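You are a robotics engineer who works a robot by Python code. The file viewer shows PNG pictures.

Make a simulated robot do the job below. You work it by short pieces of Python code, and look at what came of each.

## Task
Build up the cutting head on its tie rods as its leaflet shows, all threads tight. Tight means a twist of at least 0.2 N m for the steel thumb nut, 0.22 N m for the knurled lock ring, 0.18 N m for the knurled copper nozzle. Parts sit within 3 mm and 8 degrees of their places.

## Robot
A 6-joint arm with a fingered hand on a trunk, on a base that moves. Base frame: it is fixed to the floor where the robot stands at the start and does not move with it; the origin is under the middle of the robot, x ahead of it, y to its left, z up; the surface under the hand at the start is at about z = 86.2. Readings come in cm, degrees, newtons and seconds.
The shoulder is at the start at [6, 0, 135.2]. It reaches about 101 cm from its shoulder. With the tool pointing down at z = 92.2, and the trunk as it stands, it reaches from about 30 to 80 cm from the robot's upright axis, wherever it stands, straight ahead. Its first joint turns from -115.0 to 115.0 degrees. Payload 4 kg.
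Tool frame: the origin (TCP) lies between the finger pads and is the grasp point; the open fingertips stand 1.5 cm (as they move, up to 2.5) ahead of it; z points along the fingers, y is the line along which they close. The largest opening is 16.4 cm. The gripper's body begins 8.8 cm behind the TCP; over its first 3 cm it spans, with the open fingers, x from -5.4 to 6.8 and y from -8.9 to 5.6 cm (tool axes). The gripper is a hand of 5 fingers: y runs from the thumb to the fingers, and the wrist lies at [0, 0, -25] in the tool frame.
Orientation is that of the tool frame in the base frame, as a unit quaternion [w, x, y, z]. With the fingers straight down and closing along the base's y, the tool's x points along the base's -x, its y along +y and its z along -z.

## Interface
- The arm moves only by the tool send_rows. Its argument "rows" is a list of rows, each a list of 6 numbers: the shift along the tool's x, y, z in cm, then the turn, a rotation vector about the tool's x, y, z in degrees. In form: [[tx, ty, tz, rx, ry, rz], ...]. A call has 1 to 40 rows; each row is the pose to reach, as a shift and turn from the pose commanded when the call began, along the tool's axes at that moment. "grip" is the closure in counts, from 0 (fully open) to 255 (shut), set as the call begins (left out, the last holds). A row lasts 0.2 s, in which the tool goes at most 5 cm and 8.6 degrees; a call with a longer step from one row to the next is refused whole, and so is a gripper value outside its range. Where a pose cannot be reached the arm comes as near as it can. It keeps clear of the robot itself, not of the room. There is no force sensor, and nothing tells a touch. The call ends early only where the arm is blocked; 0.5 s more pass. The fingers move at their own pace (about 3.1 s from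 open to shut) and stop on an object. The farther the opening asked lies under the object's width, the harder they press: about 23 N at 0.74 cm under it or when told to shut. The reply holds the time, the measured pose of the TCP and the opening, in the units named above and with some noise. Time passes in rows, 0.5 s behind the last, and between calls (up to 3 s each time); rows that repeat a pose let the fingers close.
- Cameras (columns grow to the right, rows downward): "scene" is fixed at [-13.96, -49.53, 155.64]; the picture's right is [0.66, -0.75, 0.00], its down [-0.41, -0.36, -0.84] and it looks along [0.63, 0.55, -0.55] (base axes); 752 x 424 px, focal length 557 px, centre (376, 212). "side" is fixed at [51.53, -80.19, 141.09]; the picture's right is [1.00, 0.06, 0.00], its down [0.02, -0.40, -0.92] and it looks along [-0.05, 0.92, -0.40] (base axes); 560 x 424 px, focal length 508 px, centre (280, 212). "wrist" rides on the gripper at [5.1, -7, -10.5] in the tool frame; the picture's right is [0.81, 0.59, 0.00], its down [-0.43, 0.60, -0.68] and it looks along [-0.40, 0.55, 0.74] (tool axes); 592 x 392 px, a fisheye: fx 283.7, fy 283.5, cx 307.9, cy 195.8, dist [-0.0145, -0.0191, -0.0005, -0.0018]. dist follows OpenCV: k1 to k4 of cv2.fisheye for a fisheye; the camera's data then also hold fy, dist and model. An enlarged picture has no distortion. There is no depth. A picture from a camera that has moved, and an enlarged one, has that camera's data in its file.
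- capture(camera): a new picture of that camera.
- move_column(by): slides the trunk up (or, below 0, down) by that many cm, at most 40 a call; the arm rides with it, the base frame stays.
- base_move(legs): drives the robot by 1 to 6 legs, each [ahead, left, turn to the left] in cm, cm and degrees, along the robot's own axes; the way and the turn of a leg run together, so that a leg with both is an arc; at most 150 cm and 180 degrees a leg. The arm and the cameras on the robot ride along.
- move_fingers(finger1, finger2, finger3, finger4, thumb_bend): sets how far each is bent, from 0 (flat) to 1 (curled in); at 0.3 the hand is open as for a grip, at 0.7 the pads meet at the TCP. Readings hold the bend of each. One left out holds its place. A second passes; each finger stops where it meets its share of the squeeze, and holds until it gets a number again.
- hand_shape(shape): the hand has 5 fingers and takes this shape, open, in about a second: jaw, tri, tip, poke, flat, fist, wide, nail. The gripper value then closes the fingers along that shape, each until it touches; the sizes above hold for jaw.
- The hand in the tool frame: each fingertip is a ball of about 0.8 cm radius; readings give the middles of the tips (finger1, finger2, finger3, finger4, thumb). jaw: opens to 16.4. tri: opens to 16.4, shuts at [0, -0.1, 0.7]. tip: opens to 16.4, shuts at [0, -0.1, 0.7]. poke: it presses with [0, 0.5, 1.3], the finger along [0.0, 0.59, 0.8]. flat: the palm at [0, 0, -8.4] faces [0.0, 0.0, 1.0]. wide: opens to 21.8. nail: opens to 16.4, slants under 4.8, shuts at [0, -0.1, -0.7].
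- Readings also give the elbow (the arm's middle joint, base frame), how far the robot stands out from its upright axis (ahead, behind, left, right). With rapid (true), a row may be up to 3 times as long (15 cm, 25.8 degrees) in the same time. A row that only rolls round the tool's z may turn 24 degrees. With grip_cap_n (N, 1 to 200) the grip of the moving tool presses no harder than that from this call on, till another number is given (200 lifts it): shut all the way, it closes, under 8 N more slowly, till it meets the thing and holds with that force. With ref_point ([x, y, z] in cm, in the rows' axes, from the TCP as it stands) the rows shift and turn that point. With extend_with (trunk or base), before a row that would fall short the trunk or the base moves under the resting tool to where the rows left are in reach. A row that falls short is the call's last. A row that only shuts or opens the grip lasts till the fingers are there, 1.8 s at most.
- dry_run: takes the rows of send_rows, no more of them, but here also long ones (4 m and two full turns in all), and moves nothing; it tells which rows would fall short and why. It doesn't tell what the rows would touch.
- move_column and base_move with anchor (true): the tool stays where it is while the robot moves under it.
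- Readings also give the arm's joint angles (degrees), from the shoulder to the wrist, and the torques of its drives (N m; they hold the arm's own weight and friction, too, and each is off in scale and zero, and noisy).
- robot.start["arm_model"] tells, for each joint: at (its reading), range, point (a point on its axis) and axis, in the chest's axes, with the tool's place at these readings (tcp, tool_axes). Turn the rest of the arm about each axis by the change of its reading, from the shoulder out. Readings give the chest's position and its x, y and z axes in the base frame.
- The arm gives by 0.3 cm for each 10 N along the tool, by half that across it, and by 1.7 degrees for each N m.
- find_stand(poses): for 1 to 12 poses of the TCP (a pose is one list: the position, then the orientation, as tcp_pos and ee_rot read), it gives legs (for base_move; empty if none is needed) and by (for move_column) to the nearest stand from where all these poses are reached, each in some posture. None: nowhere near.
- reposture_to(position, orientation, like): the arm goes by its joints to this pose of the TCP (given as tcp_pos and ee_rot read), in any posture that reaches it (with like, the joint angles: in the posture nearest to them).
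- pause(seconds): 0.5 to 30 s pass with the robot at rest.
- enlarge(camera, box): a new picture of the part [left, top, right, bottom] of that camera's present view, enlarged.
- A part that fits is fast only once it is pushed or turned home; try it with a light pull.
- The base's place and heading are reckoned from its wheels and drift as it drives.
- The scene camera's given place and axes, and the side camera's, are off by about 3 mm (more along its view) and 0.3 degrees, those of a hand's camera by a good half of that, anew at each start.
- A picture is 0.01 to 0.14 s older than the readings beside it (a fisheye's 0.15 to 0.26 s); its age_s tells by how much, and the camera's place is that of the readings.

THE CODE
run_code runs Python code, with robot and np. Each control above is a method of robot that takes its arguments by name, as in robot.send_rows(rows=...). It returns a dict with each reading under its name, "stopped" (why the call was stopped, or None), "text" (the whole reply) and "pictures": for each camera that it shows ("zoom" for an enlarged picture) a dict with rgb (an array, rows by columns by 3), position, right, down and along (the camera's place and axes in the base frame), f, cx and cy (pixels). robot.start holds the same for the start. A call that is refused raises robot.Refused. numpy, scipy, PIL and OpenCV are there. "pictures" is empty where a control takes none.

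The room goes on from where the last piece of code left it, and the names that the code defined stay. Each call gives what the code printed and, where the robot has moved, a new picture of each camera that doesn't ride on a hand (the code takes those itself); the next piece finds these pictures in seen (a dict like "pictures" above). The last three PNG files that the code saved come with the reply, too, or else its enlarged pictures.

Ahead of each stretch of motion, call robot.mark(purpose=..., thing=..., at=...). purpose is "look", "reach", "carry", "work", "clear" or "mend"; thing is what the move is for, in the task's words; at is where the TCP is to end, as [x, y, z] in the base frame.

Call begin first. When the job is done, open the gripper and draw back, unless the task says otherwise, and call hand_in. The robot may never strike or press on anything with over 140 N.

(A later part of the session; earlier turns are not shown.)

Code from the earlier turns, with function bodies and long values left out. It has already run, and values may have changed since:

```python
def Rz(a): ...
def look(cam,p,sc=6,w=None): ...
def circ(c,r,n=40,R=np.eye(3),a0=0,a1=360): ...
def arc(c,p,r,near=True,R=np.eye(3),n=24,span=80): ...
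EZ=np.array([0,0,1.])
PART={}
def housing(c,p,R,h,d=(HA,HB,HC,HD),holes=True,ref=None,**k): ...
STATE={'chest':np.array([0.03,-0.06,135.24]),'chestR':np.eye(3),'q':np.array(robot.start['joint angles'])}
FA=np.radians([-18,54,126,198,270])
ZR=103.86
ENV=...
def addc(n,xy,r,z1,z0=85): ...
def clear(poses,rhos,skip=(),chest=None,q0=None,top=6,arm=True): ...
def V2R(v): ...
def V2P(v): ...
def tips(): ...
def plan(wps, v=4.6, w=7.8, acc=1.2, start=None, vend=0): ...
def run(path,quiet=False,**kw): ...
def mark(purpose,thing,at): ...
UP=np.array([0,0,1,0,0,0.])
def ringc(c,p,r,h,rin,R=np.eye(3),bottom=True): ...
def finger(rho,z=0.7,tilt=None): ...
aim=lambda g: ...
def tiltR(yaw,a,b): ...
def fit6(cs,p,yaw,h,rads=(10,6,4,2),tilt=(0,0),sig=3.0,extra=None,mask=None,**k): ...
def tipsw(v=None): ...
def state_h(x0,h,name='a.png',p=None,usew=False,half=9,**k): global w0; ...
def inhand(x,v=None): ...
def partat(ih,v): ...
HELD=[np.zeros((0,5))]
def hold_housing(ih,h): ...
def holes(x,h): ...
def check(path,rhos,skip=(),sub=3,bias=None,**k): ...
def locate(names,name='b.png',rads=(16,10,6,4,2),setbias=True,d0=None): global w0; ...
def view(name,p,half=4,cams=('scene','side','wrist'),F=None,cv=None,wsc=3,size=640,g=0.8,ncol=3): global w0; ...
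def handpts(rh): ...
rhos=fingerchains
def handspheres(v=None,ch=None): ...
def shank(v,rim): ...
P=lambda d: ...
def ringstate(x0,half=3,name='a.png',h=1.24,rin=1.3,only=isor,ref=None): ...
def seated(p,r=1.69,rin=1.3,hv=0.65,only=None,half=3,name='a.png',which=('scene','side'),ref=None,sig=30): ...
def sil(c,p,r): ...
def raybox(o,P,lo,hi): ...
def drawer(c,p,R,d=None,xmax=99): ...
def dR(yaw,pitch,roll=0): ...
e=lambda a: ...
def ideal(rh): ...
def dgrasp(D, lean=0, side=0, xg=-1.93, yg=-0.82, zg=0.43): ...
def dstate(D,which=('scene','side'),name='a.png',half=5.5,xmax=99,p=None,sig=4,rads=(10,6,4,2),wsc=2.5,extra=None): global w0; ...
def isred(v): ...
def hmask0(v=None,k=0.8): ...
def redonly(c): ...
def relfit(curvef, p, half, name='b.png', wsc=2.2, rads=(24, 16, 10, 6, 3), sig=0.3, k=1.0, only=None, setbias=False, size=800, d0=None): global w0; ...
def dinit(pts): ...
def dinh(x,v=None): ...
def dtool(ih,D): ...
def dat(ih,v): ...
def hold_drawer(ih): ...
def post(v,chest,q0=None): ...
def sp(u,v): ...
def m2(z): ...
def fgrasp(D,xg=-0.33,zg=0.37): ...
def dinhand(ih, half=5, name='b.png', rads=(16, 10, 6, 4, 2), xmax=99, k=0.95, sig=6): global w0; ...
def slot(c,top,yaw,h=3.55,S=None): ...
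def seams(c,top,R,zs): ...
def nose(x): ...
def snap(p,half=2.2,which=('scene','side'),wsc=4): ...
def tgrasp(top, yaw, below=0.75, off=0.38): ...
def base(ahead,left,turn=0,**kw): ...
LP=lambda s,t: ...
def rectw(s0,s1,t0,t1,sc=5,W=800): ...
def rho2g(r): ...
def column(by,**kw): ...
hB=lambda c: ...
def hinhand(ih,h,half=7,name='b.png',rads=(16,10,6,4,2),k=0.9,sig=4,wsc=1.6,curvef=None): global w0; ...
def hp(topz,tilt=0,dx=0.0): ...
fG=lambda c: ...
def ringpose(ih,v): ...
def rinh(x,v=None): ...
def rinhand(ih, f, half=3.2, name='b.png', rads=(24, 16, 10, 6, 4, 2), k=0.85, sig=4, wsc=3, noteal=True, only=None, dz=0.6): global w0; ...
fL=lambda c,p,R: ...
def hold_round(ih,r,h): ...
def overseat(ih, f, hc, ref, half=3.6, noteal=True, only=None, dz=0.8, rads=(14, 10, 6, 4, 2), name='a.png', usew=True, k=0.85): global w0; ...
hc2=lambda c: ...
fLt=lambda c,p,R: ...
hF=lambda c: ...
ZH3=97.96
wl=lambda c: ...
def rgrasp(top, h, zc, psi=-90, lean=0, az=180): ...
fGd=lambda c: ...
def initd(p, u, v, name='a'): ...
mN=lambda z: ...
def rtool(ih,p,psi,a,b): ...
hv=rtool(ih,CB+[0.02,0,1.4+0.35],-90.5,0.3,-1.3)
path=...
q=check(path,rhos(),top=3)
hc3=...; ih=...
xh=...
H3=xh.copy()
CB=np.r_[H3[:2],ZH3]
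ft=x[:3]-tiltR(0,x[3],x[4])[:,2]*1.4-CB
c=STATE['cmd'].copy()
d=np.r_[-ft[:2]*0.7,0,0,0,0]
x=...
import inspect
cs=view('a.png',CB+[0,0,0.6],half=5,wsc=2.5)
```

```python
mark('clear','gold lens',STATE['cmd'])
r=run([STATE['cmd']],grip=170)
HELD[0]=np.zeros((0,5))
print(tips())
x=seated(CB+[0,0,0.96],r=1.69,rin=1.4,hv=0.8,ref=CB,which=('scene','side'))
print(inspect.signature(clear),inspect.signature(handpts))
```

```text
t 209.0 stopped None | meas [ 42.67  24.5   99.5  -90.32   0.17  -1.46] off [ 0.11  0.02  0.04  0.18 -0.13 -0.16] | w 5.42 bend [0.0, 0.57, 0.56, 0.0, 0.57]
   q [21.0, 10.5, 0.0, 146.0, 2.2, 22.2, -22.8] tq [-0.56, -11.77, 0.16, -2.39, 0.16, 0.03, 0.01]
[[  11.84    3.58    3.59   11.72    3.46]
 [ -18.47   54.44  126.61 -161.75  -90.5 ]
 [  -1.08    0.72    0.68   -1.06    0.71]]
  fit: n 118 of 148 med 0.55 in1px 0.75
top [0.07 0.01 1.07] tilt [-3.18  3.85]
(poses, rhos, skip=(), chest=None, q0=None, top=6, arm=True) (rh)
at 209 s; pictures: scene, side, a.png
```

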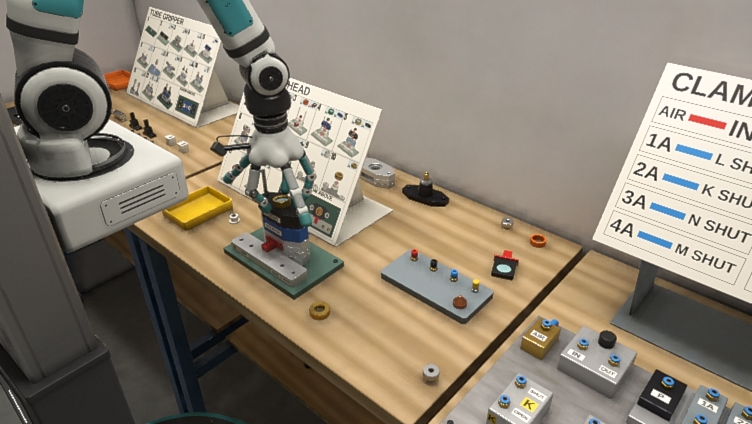

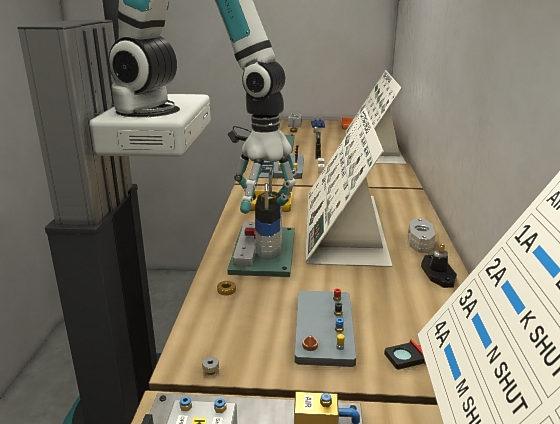

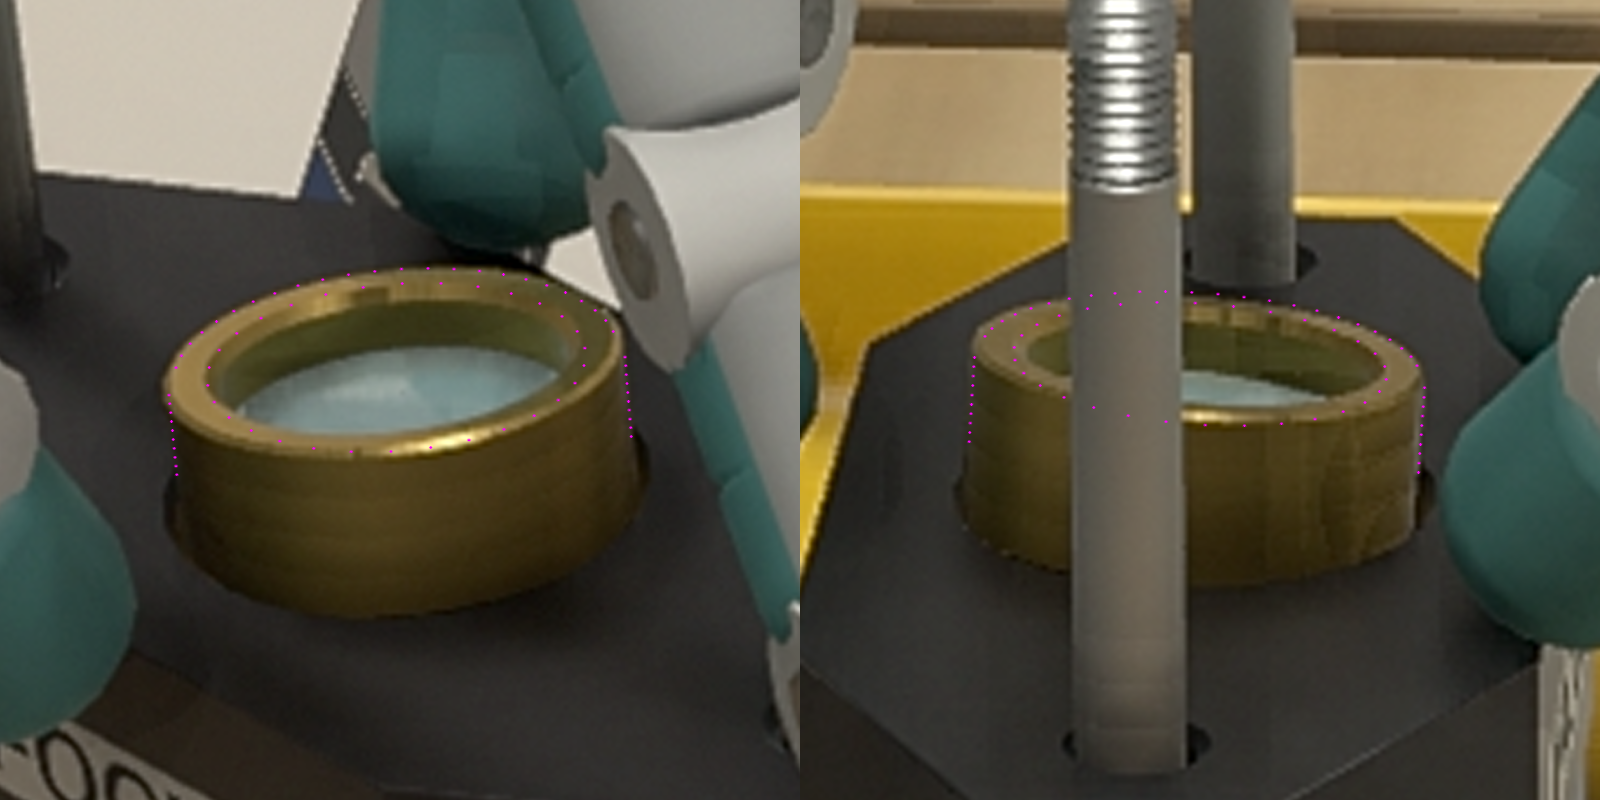

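```python
x=seated(CB+[0,0,1.0],r=1.69,rin=1.4,hv=0.8,ref=CB,which=('scene','side','wrist'))
print(x)
```

```text
fit: n 192 of 222 med 0.32 in1px 0.90
top [0.08 0.05 1.12] tilt [-6.64  4.63]
[42.66 24.76 99.08 -6.64  4.63 -0.03  0.22 -0.17]
at 209 s; pictures: a.png
```

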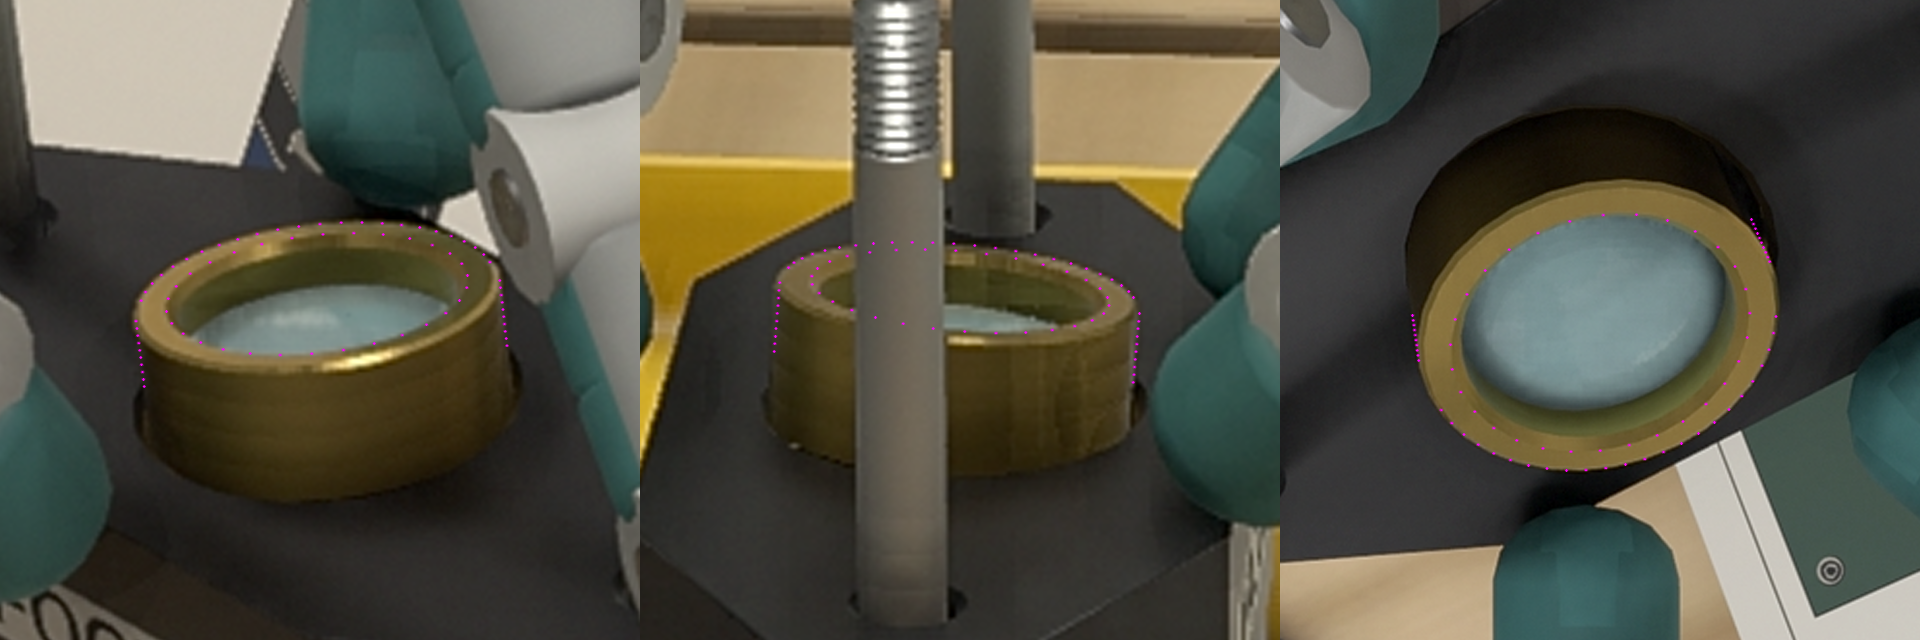

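```python
c0=STATE['cmd'].copy(); th=tipsw()[4]; print(th-CB)
def thumbat(p): v=c0.copy(); v[:3]+=np.array(p)-th; return v
E=np.r_[e(218)[:2],0]; Ed=np.r_[e(230)[:2],0]
pf=CB+E*1.95+[0,0,1.72]; p1=pf+Ed*0.6+[0,0,0.62]
P=plan([(thumbat(p1+Ed*0.25+[0,0,0.1]),0.4,1.0),(thumbat(p1),0.2,0.5),(thumbat(pf),0,0.2)],acc=0.5)
check(P,rhos(),top=4)
print(P)
```

```text
[-3.41 -0.02  0.76]
 rows 9 | every row is in reach
 clear: [(0.12, 'stack', 'f2', 0), (2.1, 'rod2', 'f1', 27), (2.55, 'rod1', 'thumb', 15), (7.01, 'drawerA', 'thumb', 0)]
 q end [ 21.  12.   0. 142.   2.  25. -23.] min [ 21.  10.   0. 142.   2.  22. -24.] max [ 23.  12.   0. 146.   2.  26. -22.] ik err 0.00
[[ 42.68  24.32  99.61 -90.5    0.3   -1.3 ]
 [ 42.99  23.89 100.01 -90.5    0.3   -1.3 ]
 [ 43.42  23.3  100.55 -90.5    0.3   -1.3 ]
 [ 43.81  22.78 101.02 -90.5    0.3   -1.3 ]
 [ 44.11  22.91 100.94 -90.5    0.3   -1.3 ]
 [ 44.21  23.02 100.79 -90.5    0.3   -1.3 ]
 [ 44.29  23.12 100.66 -90.5    0.3   -1.3 ]
 [ 44.37  23.21 100.53 -90.5    0.3   -1.3 ]
 [ 44.44  23.3  100.42 -90.5    0.3   -1.3 ]]
at 209 s; pictures: scene, side
```

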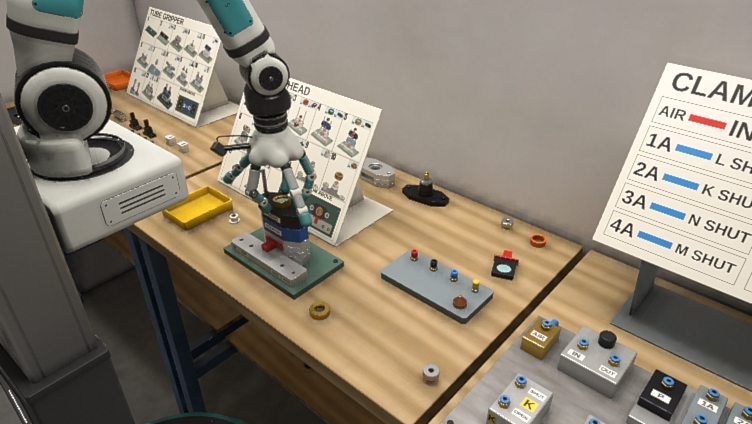

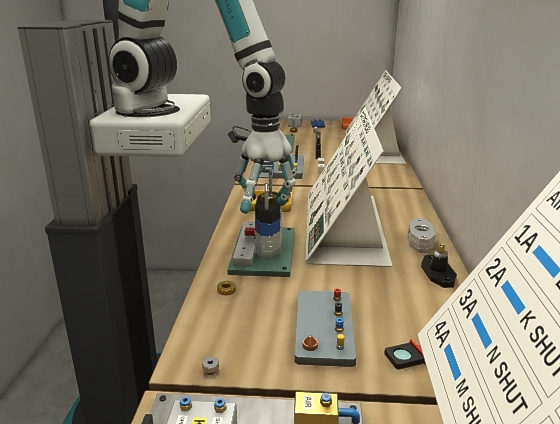

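```python
mark('mend','gold lens',P[-1])
r=run(P)
x=seated(CB+[0,0,1.0],r=1.69,rin=1.4,hv=0.8,ref=CB,which=('scene','side','wrist'))
print(tipsw()[4]-CB)
```

```text
t 211.2 stopped None | meas [ 44.63  23.29 100.4  -90.32   0.25  -1.38] off [ 0.19 -0.01 -0.02  0.18 -0.05 -0.08] | w 5.41 bend [0.0, 0.57, 0.56, 0.0, 0.57]
   q [21.8, 11.4, 0.0, 142.2, 2.0, 25.2, -23.4] tq [-0.44, -11.82, 0.44, -3.11, 0.28, 0.01, -0.07]
  fit: n 123 of 222 med 0.47 in1px 0.83
top [ 0.09 -0.11  0.87] tilt [4.25 0.6 ]
[-1.54 -1.2   1.72]
at 211 s; pictures: scene, side, a.png
```

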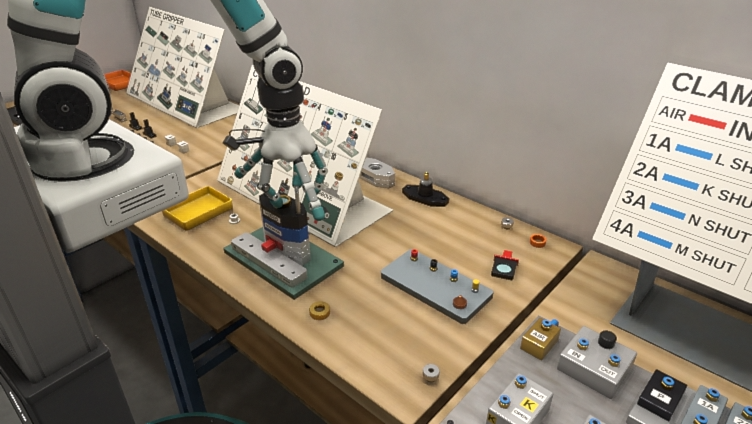

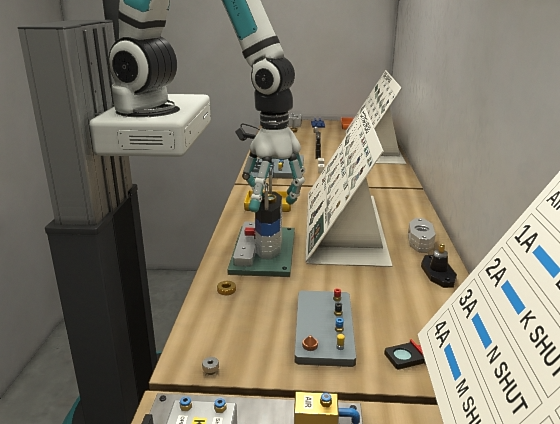

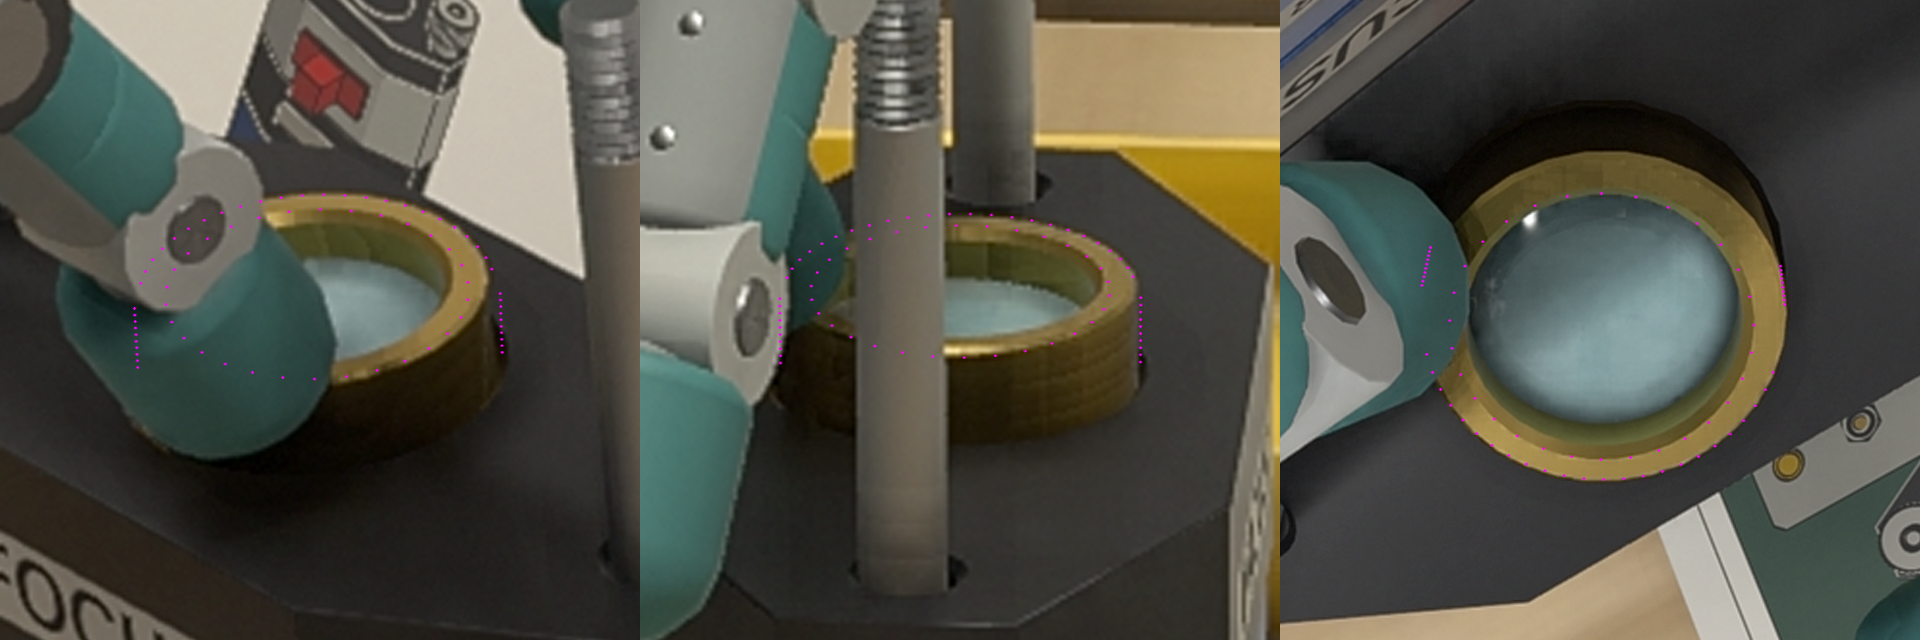

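```python
addc('lensG',CB[:2],1.69,ZH3+0.96,ZH3)
GA=PART['greyA'].copy(); print(GA)
vg=tgrasp(GA[:3],GA[3],below=1.0); print(vg)
c0=STATE['cmd'].copy()
hov=vg+UP*5.0
def V(x,y,z,psi=-90,a=0,b=0): return np.array([x,y,z,psi,a,b],float)
wps=[(c0+[-0.2,-0.2,2.0,0,0,0],1.0,2.0),(V(44.6,23.6,108,-91),3,4.0),(V(52,26,119,-92),7),(V(80.3,32,119.5,-95),9),(aim(hov+[0.9,0,8,0,0,0]),4),(aim(hov),0,3.0)]
P=plan(wps,acc=1.2)
check(P,rhos(),top=6)
print(P.round(1))
```

```text
[78.99 32.45 88.49 -5.18  3.48  5.87  1.08  2.77  2.98]
[ 79.37  32.42  88.19 -95.18   0.     0.  ]
 rows 20 | every row is in reach
 clear: [(0.0, 'lensG', 'thumb', 0), (0.34, 'wall', 'f2', 42), (0.92, 'stack', 'thumb', 0), (2.1, 'rod2', 'f1', 0), (2.69, 'rod1', 'thumb', 6), (3.2, 'greyA', 'thumb', 60)]
 q end [ 2. 59.  0. 72.  0. 50.  3.] min [  2.  -2.   0.  68.   0.  25. -23.] max [ 22.  59.   0. 142.   2.  71.   3.] ik err 0.00
[[ 44.4  23.2 101.  -90.5   0.3  -1.3]
 [ 44.3  23.1 102.8 -90.5   0.3  -1.2]
 [ 44.5  23.4 105.6 -90.8   0.1  -0.6]
 [ 45.6  23.9 109.4 -91.1   0.   -0. ]
 [ 48.   24.7 113.1 -91.5   0.    0. ]
 [ 50.9  25.6 116.4 -91.8   0.    0. ]
 [ 54.6  26.5 118.4 -92.3   0.    0. ]
 [ 58.9  27.5 119.1 -92.7   0.    0. ]
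 [ 63.3  28.4 119.2 -93.2   0.    0. ]
 [ 67.7  29.3 119.3 -93.7   0.    0. ]
 [ 72.   30.2 119.3 -94.1   0.    0. ]
 [ 76.3  31.2 118.5 -94.6   0.    0. ]
 [ 79.3  31.8 115.4 -94.9   0.    0. ]
 [ 80.3  32.1 111.1 -95.1   0.    0. ]
 [ 80.2  32.2 106.6 -95.1   0.    0. ]
 [ 80.2  32.2 102.2 -95.2   0.    0. ]
 [ 79.9  32.2  98.3 -95.2   0.    0. ]
 [ 79.6  32.2  95.5 -95.2   0.    0. ]
 [ 79.4  32.2  93.8 -95.2   0.    0. ]
 [ 79.3  32.2  93.1 -95.2   0.    0. ]]
at 211 s; pictures: scene, side
```

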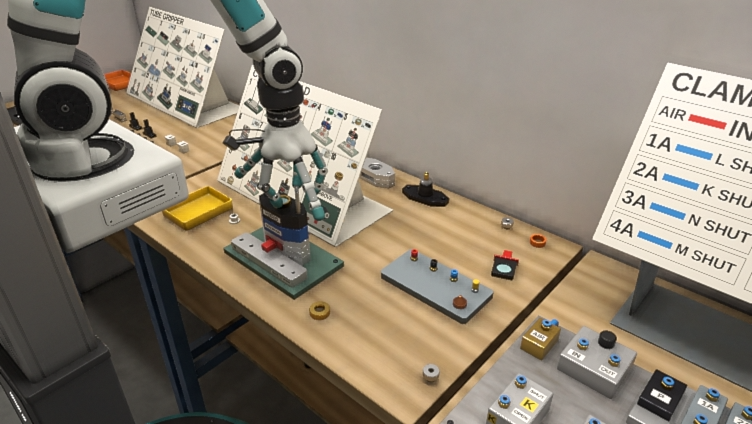

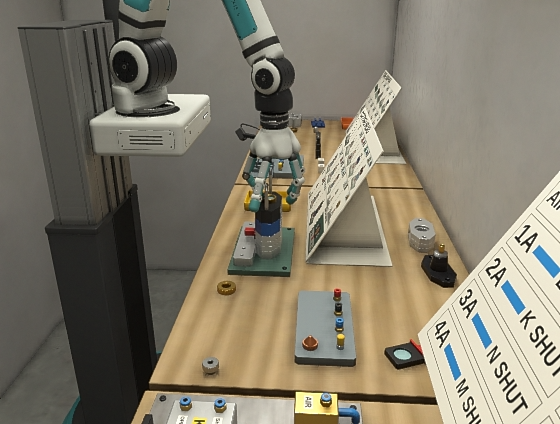

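```python
def chainsfor(rho,idle=(11.8,-1.1),use=(1,2,4),z=0.7,tilt=None):
    out=[]
    for k in range(5):
        E=np.array([np.cos(FA[k]),np.sin(FA[k]),0])
        if k in use: ch=finger(rho if np.isscalar(rho) else rho[k],z,tilt)
        else: ch=finger(idle[0],idle[1],25 if idle[0]>10.3 else None)
        out.append([E*q[0]+EZ*q[1] for q in ch])
    return out
for lean in (0,3):
    g=vg.copy(); g[4:6]=[lean*np.cos(np.radians(180-g[3])),lean*np.sin(np.radians(180-g[3]))]
    for rho in (4.7,5):
        print(lean,rho,end=' '); clear([V2P(g+UP*z) for z in (0,2,5)],chainsfor(rho),top=5)
wps=[(c0+[-0.2,-0.2,2.0,0,0,0],1.0,2.0),(V(44.6,23.6,108,-91),3,4.0),(V(52,26,119,-92),7),(V(78.3,32,119.5,-95),8),(aim(hov+[-0.6,0,8,0,0,0]),4),(aim(hov+[-0.2,0,0,0,0,0]),0,3.0)]
P=plan(wps,acc=1.2)
check(P,chainsfor(4.8),top=6,skip=('lensG','stack'))
```

```text
0 4.7  clear: [(0.58, 'greyA', 'f3', 0), (0.76, 'wall', 'f2', 2), (1.65, 'table', 'f2', 0), (3.07, 'cap', 'f4', 0), (3.43, 'prop', 'forearm', 0)]
 q end [ 2. 59.  0. 72.  0. 50.  3.] min [ 2. 59.  0. 69.  0. 47.  3.] max [ 2. 64.  0. 72.  0. 50.  3.] ik err 0.00
0 5  clear: [(0.65, 'wall', 'f2', 2), (0.83, 'greyA', 'f2', 0), (1.65, 'table', 'f2', 0), (3.07, 'cap', 'f4', 0), (3.24, 'foot', 'thumb', 0)]
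 q end [ 2. 59.  0. 72.  0. 50.  3.] min [ 2. 59.  0. 69.  0. 47.  3.] max [ 2. 64.  0. 72.  0. 50.  3.] ik err 0.00
3 4.7  clear: [(0.61, 'greyA', 'f2', 0), (1.01, 'wall', 'f2', 2), (1.41, 'table', 'thumb', 0), (2.91, 'cap', 'f4', 0), (3.41, 'foot', 'thumb', 0)]
 q end [ 2. 57.  0. 75.  0. 45.  2.] min [ 2. 57.  0. 73.  0. 42.  2.] max [ 2. 62.  0. 75.  0. 45.  2.] ik err 0.00
3 5  clear: [(0.86, 'greyA', 'f2', 0), (0.9, 'wall', 'f2', 0), (1.39, 'table', 'thumb', 0), (2.91, 'cap', 'f4', 0), (3.14, 'foot', 'thumb', 0)]
 q end [ 2. 57.  0. 75.  0. 45.  2.] min [ 2. 57.  0. 73.  0. 42.  2.] max [ 2. 62.  0. 75.  0. 45.  2.] ik err 0.00
 rows 20 | every row is in reach
 clear: [(0.92, 'wall', 'f2', 60), (2.09, 'rod2', 'f1', 0), (3.39, 'greyA', 'f2', 60), (3.45, 'rod1', 'thumb', 4), (3.54, 'leaflet', 'cam', 49), (4.18, 'prop', 'f3', 26)]
 q end [ 2. 58.  0. 72.  0. 50.  3.] min [  2.  -2.   0.  72.   0.  25. -23.] max [ 22.  58.   0. 142.   2.  70.   3.] ik err 0.00
at 211 s; pictures: scene, side
```

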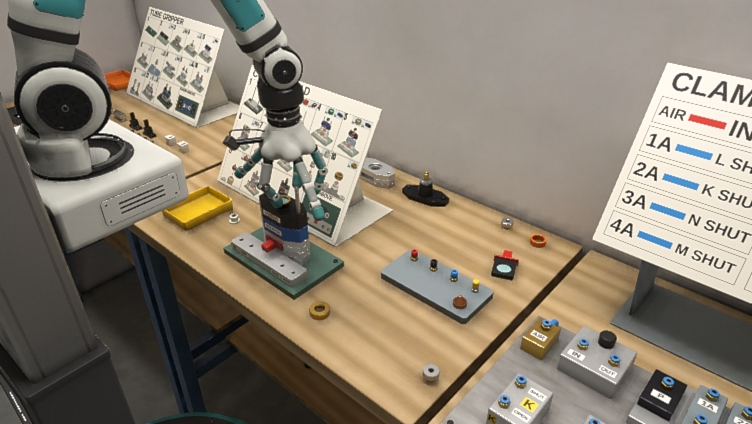

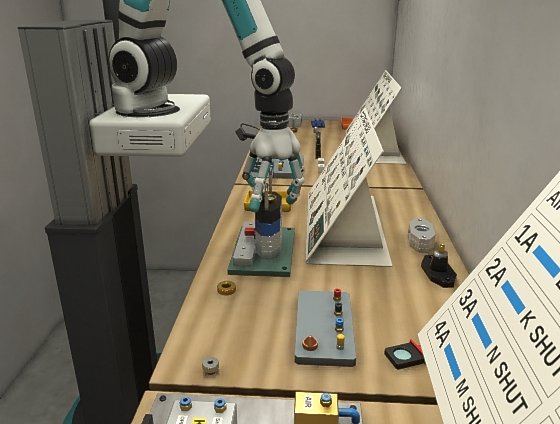

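```python
mark('reach','second grey housing',vg)
r=run(P,grip=rho2g(4.8),grip_cap_n=25)
print(tips())
x=seated(CB+[0,0,0.96],r=1.69,rin=1.4,hv=0.8,ref=CB,which=('scene','side'))
locate(['greyA'])
cs=view('c.png',GA[:3]+[0,0,2],half=11,cams=('scene','side','wrist'),F=tipsw(),wsc=1.5)
```

```text
t 215.6 stopped None | meas [ 79.27  32.18  93.02 -95.11  -0.08   0.08] off [ 0.15 -0.04 -0.12  0.08 -0.08  0.08] | w 7.84 bend [0.0, 0.51, 0.51, 0.0, 0.51]
   q [2.4, 57.9, 0.0, 72.8, -0.2, 49.3, 2.7] tq [-0.61, -26.75, 0.39, -4.95, 0.26, -0.02, 0.04]
[[  11.84    4.82    4.73   11.75    4.74]
 [ -18.47   53.94  125.54 -162.26  -89.27]
 [  -1.08    0.75    0.73   -1.15    0.72]]
  fit: n 113 of 148 med 0.50 in1px 0.75
top [ 0.01 -0.13  0.89] tilt [ 5.34 -1.26]
  fit: n 137 of 170 med 0.31 in1px 0.85
  camera moved by [0.14 0.19 0.21 0.15 0.39 0.2 ] 
  true [ 79.29  32.45  93.14 -94.97  -0.04   0.57] true-cmd [ 0.17  0.23 -0.    0.21 -0.04  0.57]
at 216 s; pictures: scene, side, a.png, b.png, c.png
```

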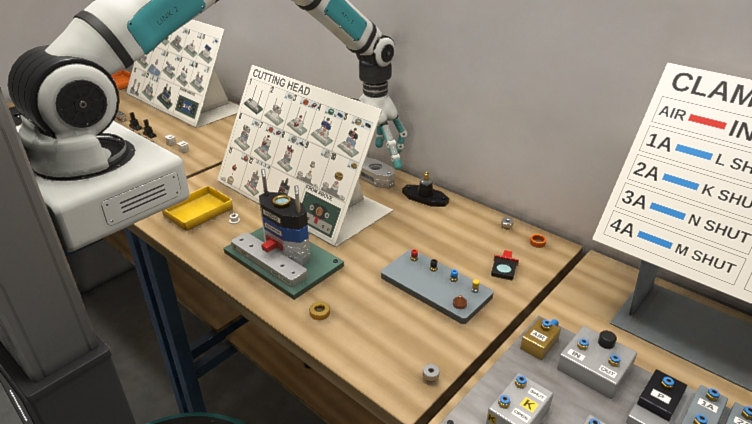

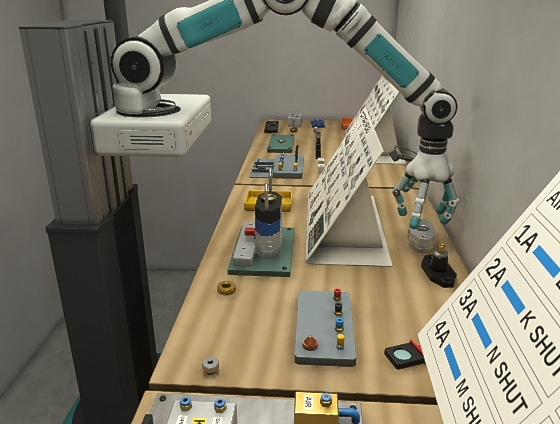

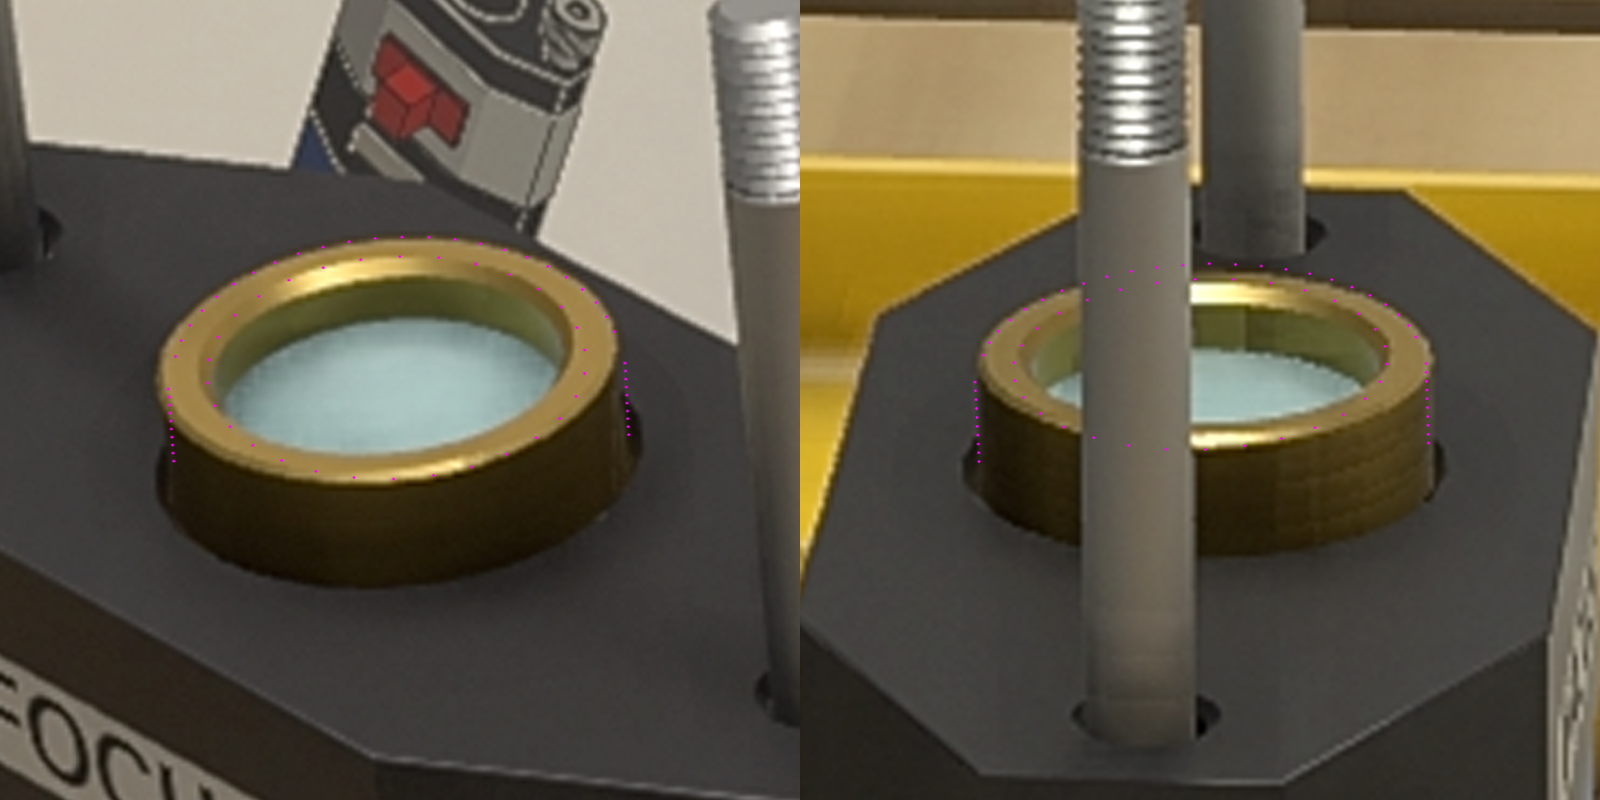

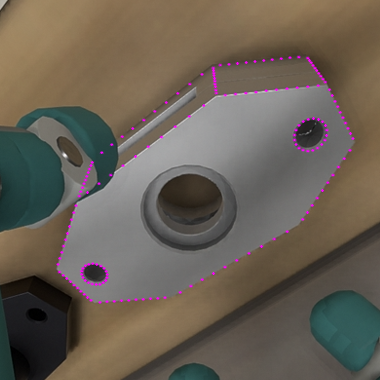

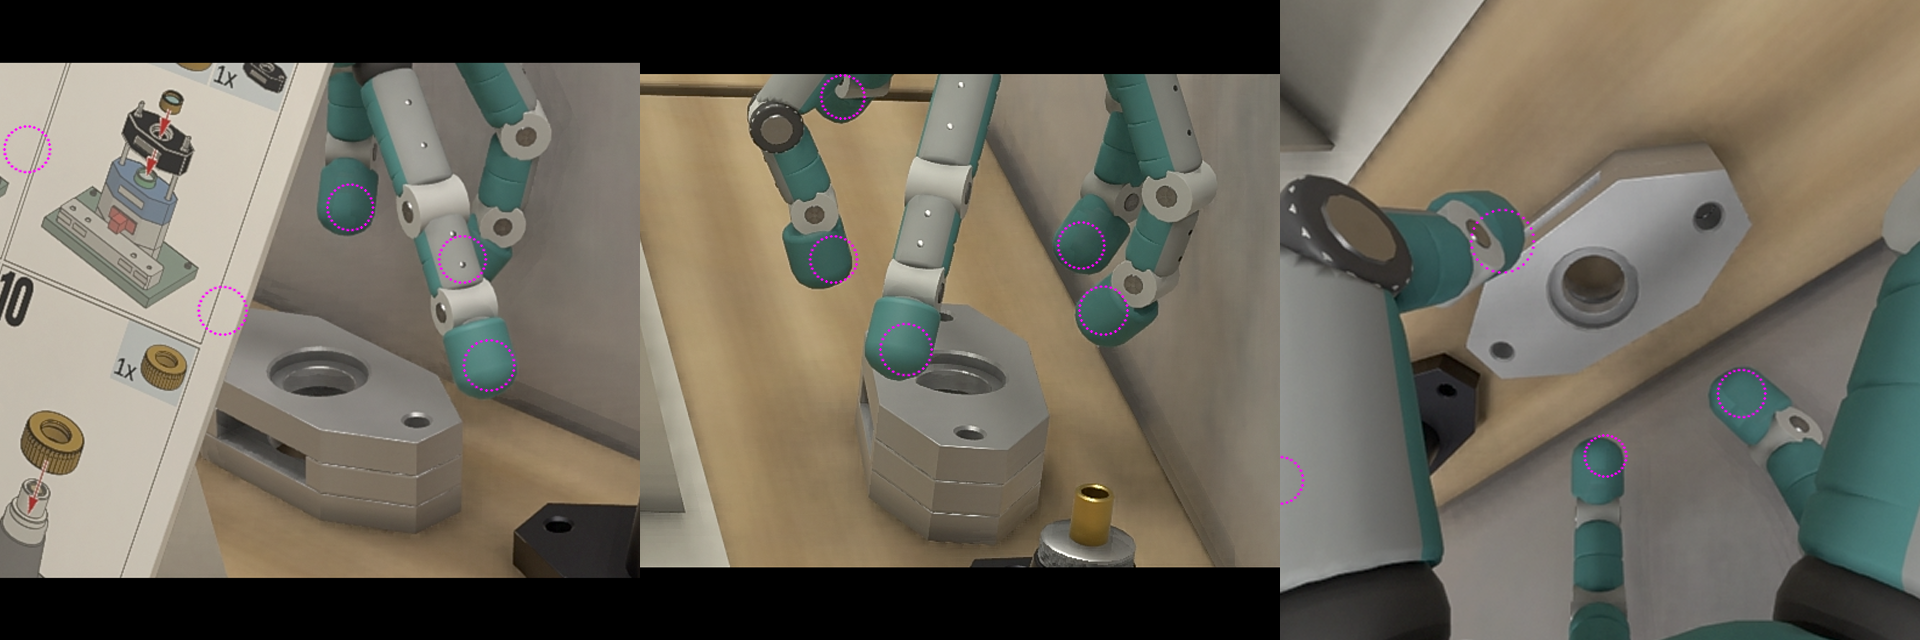

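```python
STATE['bias']=np.array([0.15,0.22,-0.03,0.15,0,0.2])
P=plan([(aim(vg),0,1.8)],acc=0.8)
c=check(P,rhos(),top=4)
r=run(P)
cs=view('c.png',GA[:3]+[0,0,0],half=8,cams=('scene','side','wrist'),F=tipsw(),wsc=1.5)
print((tipsw()-GA[:3])@Rz(GA[3]))
```

```text
rows 5 | every row is in reach
 clear: [(0.61, 'greyA', 'f3', 11), (0.76, 'wall', 'f2', 15), (1.6, 'table', 'f2', 15), (3.07, 'cap', 'f4', 15)]
 q end [ 2. 64.  0. 70.  0. 46.  3.] min [ 2. 58.  0. 70.  0. 46.  2.] max [ 2. 64.  0. 72.  0. 50.  3.] ik err 0.00
t 216.9 stopped None | meas [ 79.27  32.33  88.21 -95.11  -0.08   0.08] off [ 0.05  0.13 -0.01  0.23 -0.08  0.28] | w 7.84 bend [0.0, 0.51, 0.51, 0.0, 0.51]
   q [2.4, 63.4, 0.0, 70.2, -0.2, 46.4, 2.7] tq [-0.34, -27.45, 0.46, -5.05, 0.13, -0.07, 0.05]
[[ -3.37  11.23   0.78]
 [  4.28   2.84  -1.05]
 [  4.23  -2.75  -1.03]
 [ -3.2  -11.19   0.85]
 [ -4.36   0.06  -1.02]]
at 217 s; pictures: scene, side, c.png
```

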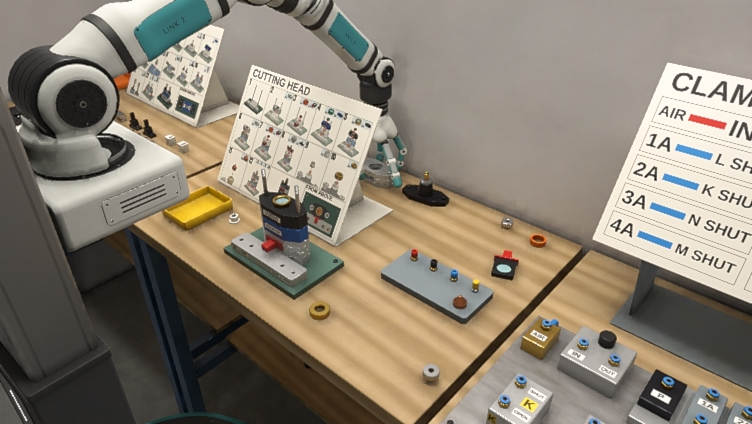

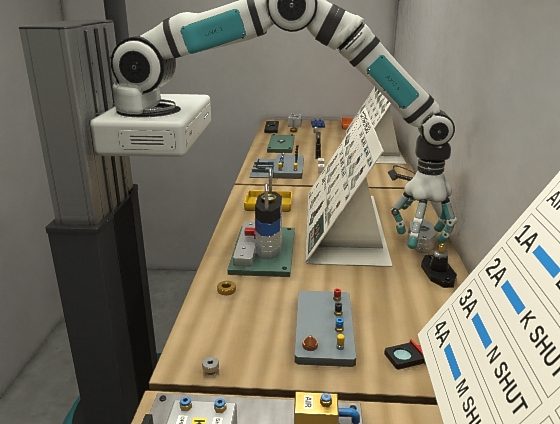

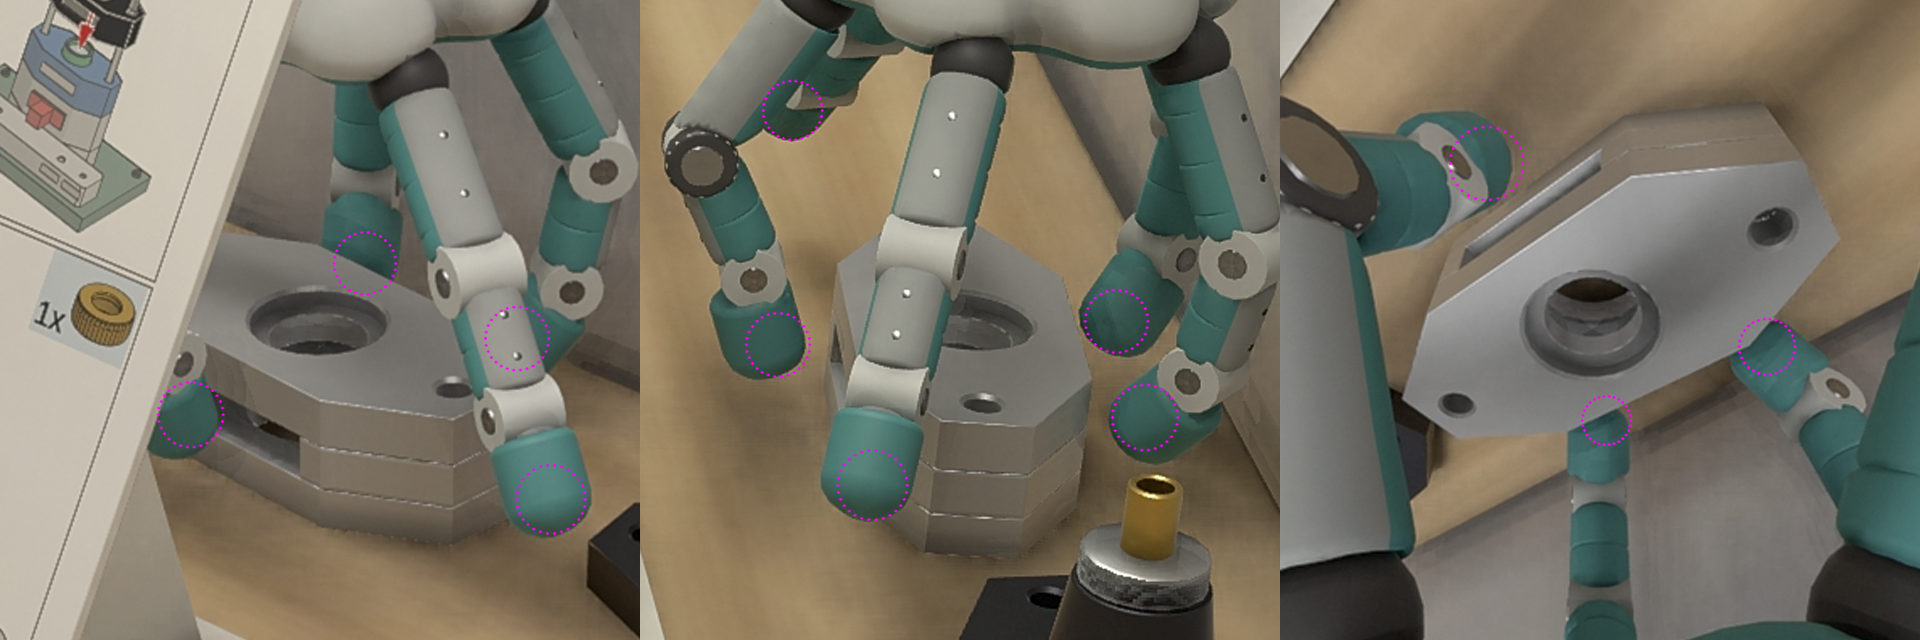

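```python
v=STATE['cmd']+UP*0.2
r=run([v,v],grip=200,grip_cap_n=12)
print(tips())
ih=inhand(np.r_[GA[:4],0,0])
ih=hinhand(ih,3.48)
```

```text
t 217.8 stopped None | meas [ 79.37  32.27  88.56 -95.11  -0.08   0.08] off [ 0.15  0.07  0.14  0.23 -0.08  0.28] | w 5.22 bend [0.0, 0.55, 0.55, 0.0, 0.57]
   q [2.4, 63.1, 0.0, 70.2, -0.2, 46.6, 2.8] tq [-0.43, -25.95, 0.26, -4.52, 0.31, 0.08, 0.01]
[[  11.84    3.85    3.85   11.75    3.7 ]
 [ -18.47   54.95  125.05 -162.26  -90.62]
 [  -1.08    0.71    0.83   -1.15    0.77]]
  fit: n 127 of 200 med 0.37 in1px 0.91
  tips on part [[-3.48, 11.25, 1.0], [3.48, 2.31, -0.96], [3.52, -2.11, -1.11], [-3.09, -11.17, 0.93], [-3.35, -0.01, -0.92]] 
  in an upright hand: [-0.37 -0.06  0.21 -0.57 -0.36 -1.  ]
at 218 s; pictures: scene, side, b.png
```

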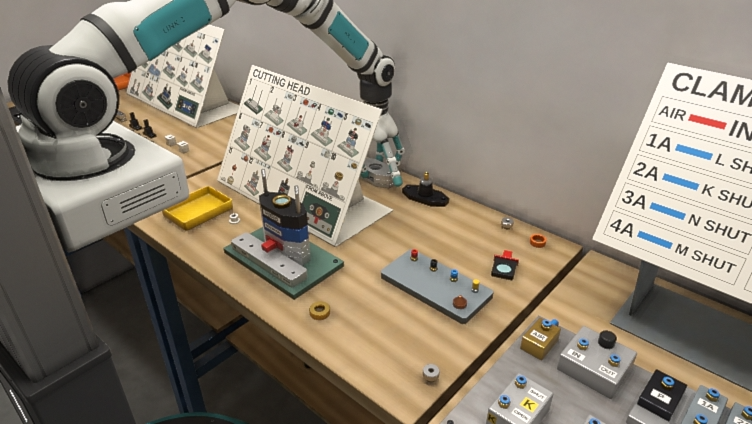

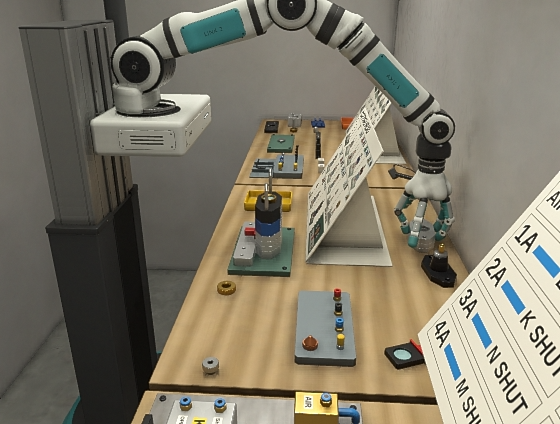

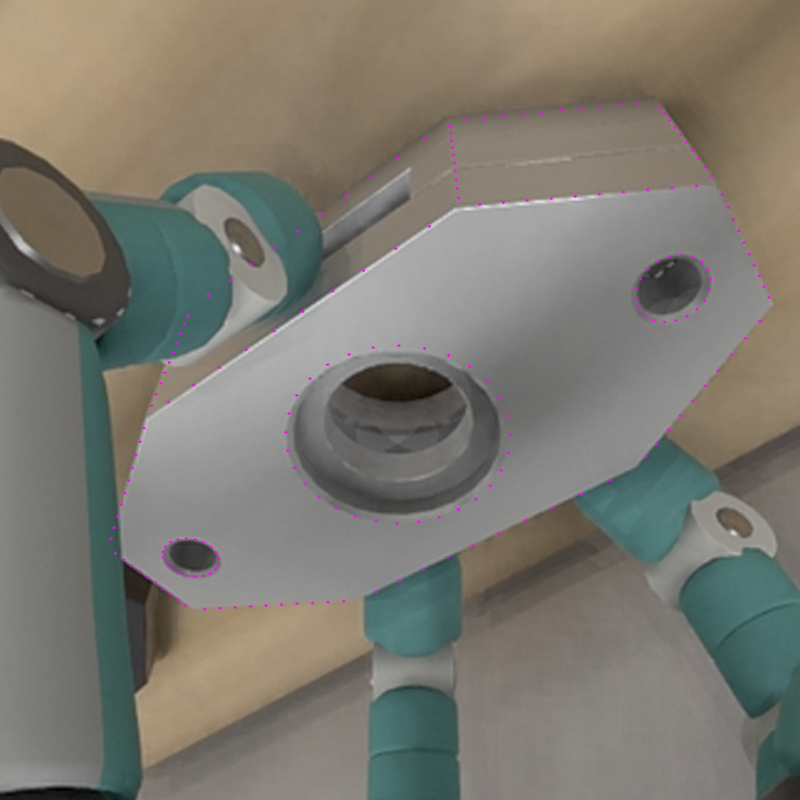

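```python
H4=3.48
ENV.pop('greyA'); hold_housing(ih,H4)
STATE['bias']=np.array([0.0,0.18,0.0,0.15,0,0])
hv=hp(ZR+0.6+H4); print(hv)
c0=STATE['cmd'].copy()
wps=[(c0+[-0.15,0,2.5,0,0,0],1.5,1.6),(c0+[-0.8,0,12,0,0,0],4),(V(78.2,31.8,120.5,-95),8),(V(50,26,120.0,-91.5),7),(aim(hv+[0.6,0,5,0,0,0]),3,3.5),(aim(hv),0,1.8)]
P=plan(wps,acc=0.9)
c=check(P,chainsfor(3.85,idle=(9.4,0.5)),top=7)
c=check(P,rhos(),top=7)
```

```text
[ 42.93  24.73 107.73 -89.88   0.36   1.  ]
 rows 21 | every row is in reach
 clear: [(0.03, 'table', 'held', 0), (1.29, 'wall', 'f2', 0), (1.3, 'rod1', 'held', 63), (1.3, 'rod2', 'held', 63), (2.22, 'cap', 'f4', 0), (3.18, 'leaflet', 'cam', 16), (3.71, 'prop', 'forearm', 0)]
 q end [ 20.  -2.   0. 143.   0.  40. -20.] min [  2.  -8.   0.  71.   0.  40. -20.] max [ 20.  63.   0. 143.   0.  70.   3.] ik err 0.00
 rows 21 | every row is in reach
 clear: [(0.03, 'table', 'held', 0), (1.28, 'wall', 'f2', 0), (1.3, 'rod1', 'held', 63), (1.3, 'rod2', 'held', 63), (3.18, 'leaflet', 'cam', 16), (3.22, 'cap', 'held', 0), (3.71, 'prop', 'forearm', 0)]
 q end [ 20.  -2.   0. 143.   0.  40. -20.] min [  2.  -8.   0.  71.   0.  40. -20.] max [ 20.  63.   0. 143.   0.  70.   3.] ik err 0.00
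at 218 s; pictures: scene, side
```

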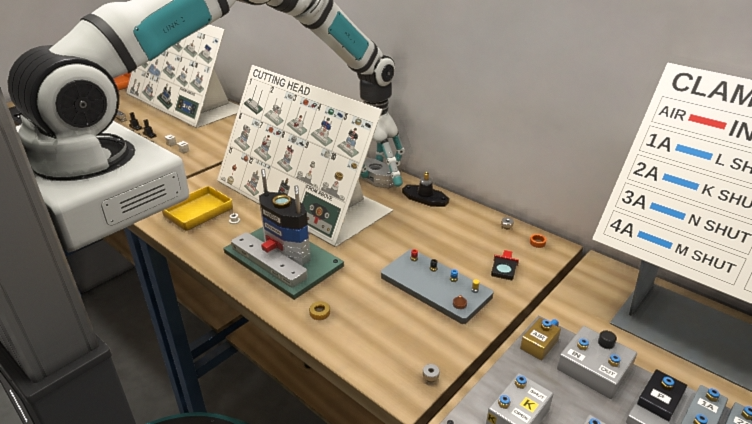

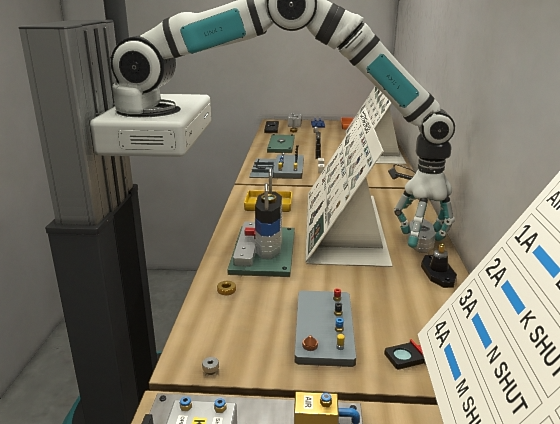

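```python
mark('carry','second grey housing',hp(ZH3+H4))
r=run(P)
ih=hinhand(ih,H4)
x=state_h(partat(ih,STATE['cmd']+STATE['bias']),H4)
print(holes(x,H4))
```

```text
t 222.5 stopped None | meas [ 42.89  24.66 107.8  -89.84   0.33   0.81] off [-0.04  0.11  0.07  0.19 -0.04 -0.19] | w 5.74 bend [0.27, 0.57, 0.57, 0.27, 0.56]
   q [19.9, -2.2, 0.0, 142.8, 0.1, 40.3, -20.2] tq [-0.2, -10.78, -0.04, -5.33, 0.11, -0.07, 0.04]
  fit: n 143 of 200 med 0.32 in1px 0.91
  tips on part [[-2.29, 8.97, -0.84], [3.47, 2.22, -0.88], [3.42, -2.09, -1.0], [-2.44, -8.84, -0.7], [-3.18, 0.12, -0.91]] 
  in an upright hand: [-0.54 -0.07  0.27  0.09  0.67 -0.34]
  fit: n 228 of 440 med 0.53 in1px 0.79
part [ 42.4   24.73 107.89   0.12   1.05  -0.  ]
[[-2.31  8.89 -0.7 ]
 [ 3.46  2.14 -0.8 ]
 [ 3.41 -2.17 -0.91]
 [-2.43 -8.92 -0.55]
 [-3.18  0.04 -0.76]]
[array([-0.13,  0.13,  0.46]), array([-0.22,  0.12,  0.64])]
at 222 s; pictures: scene, side, b.png, a.png
```

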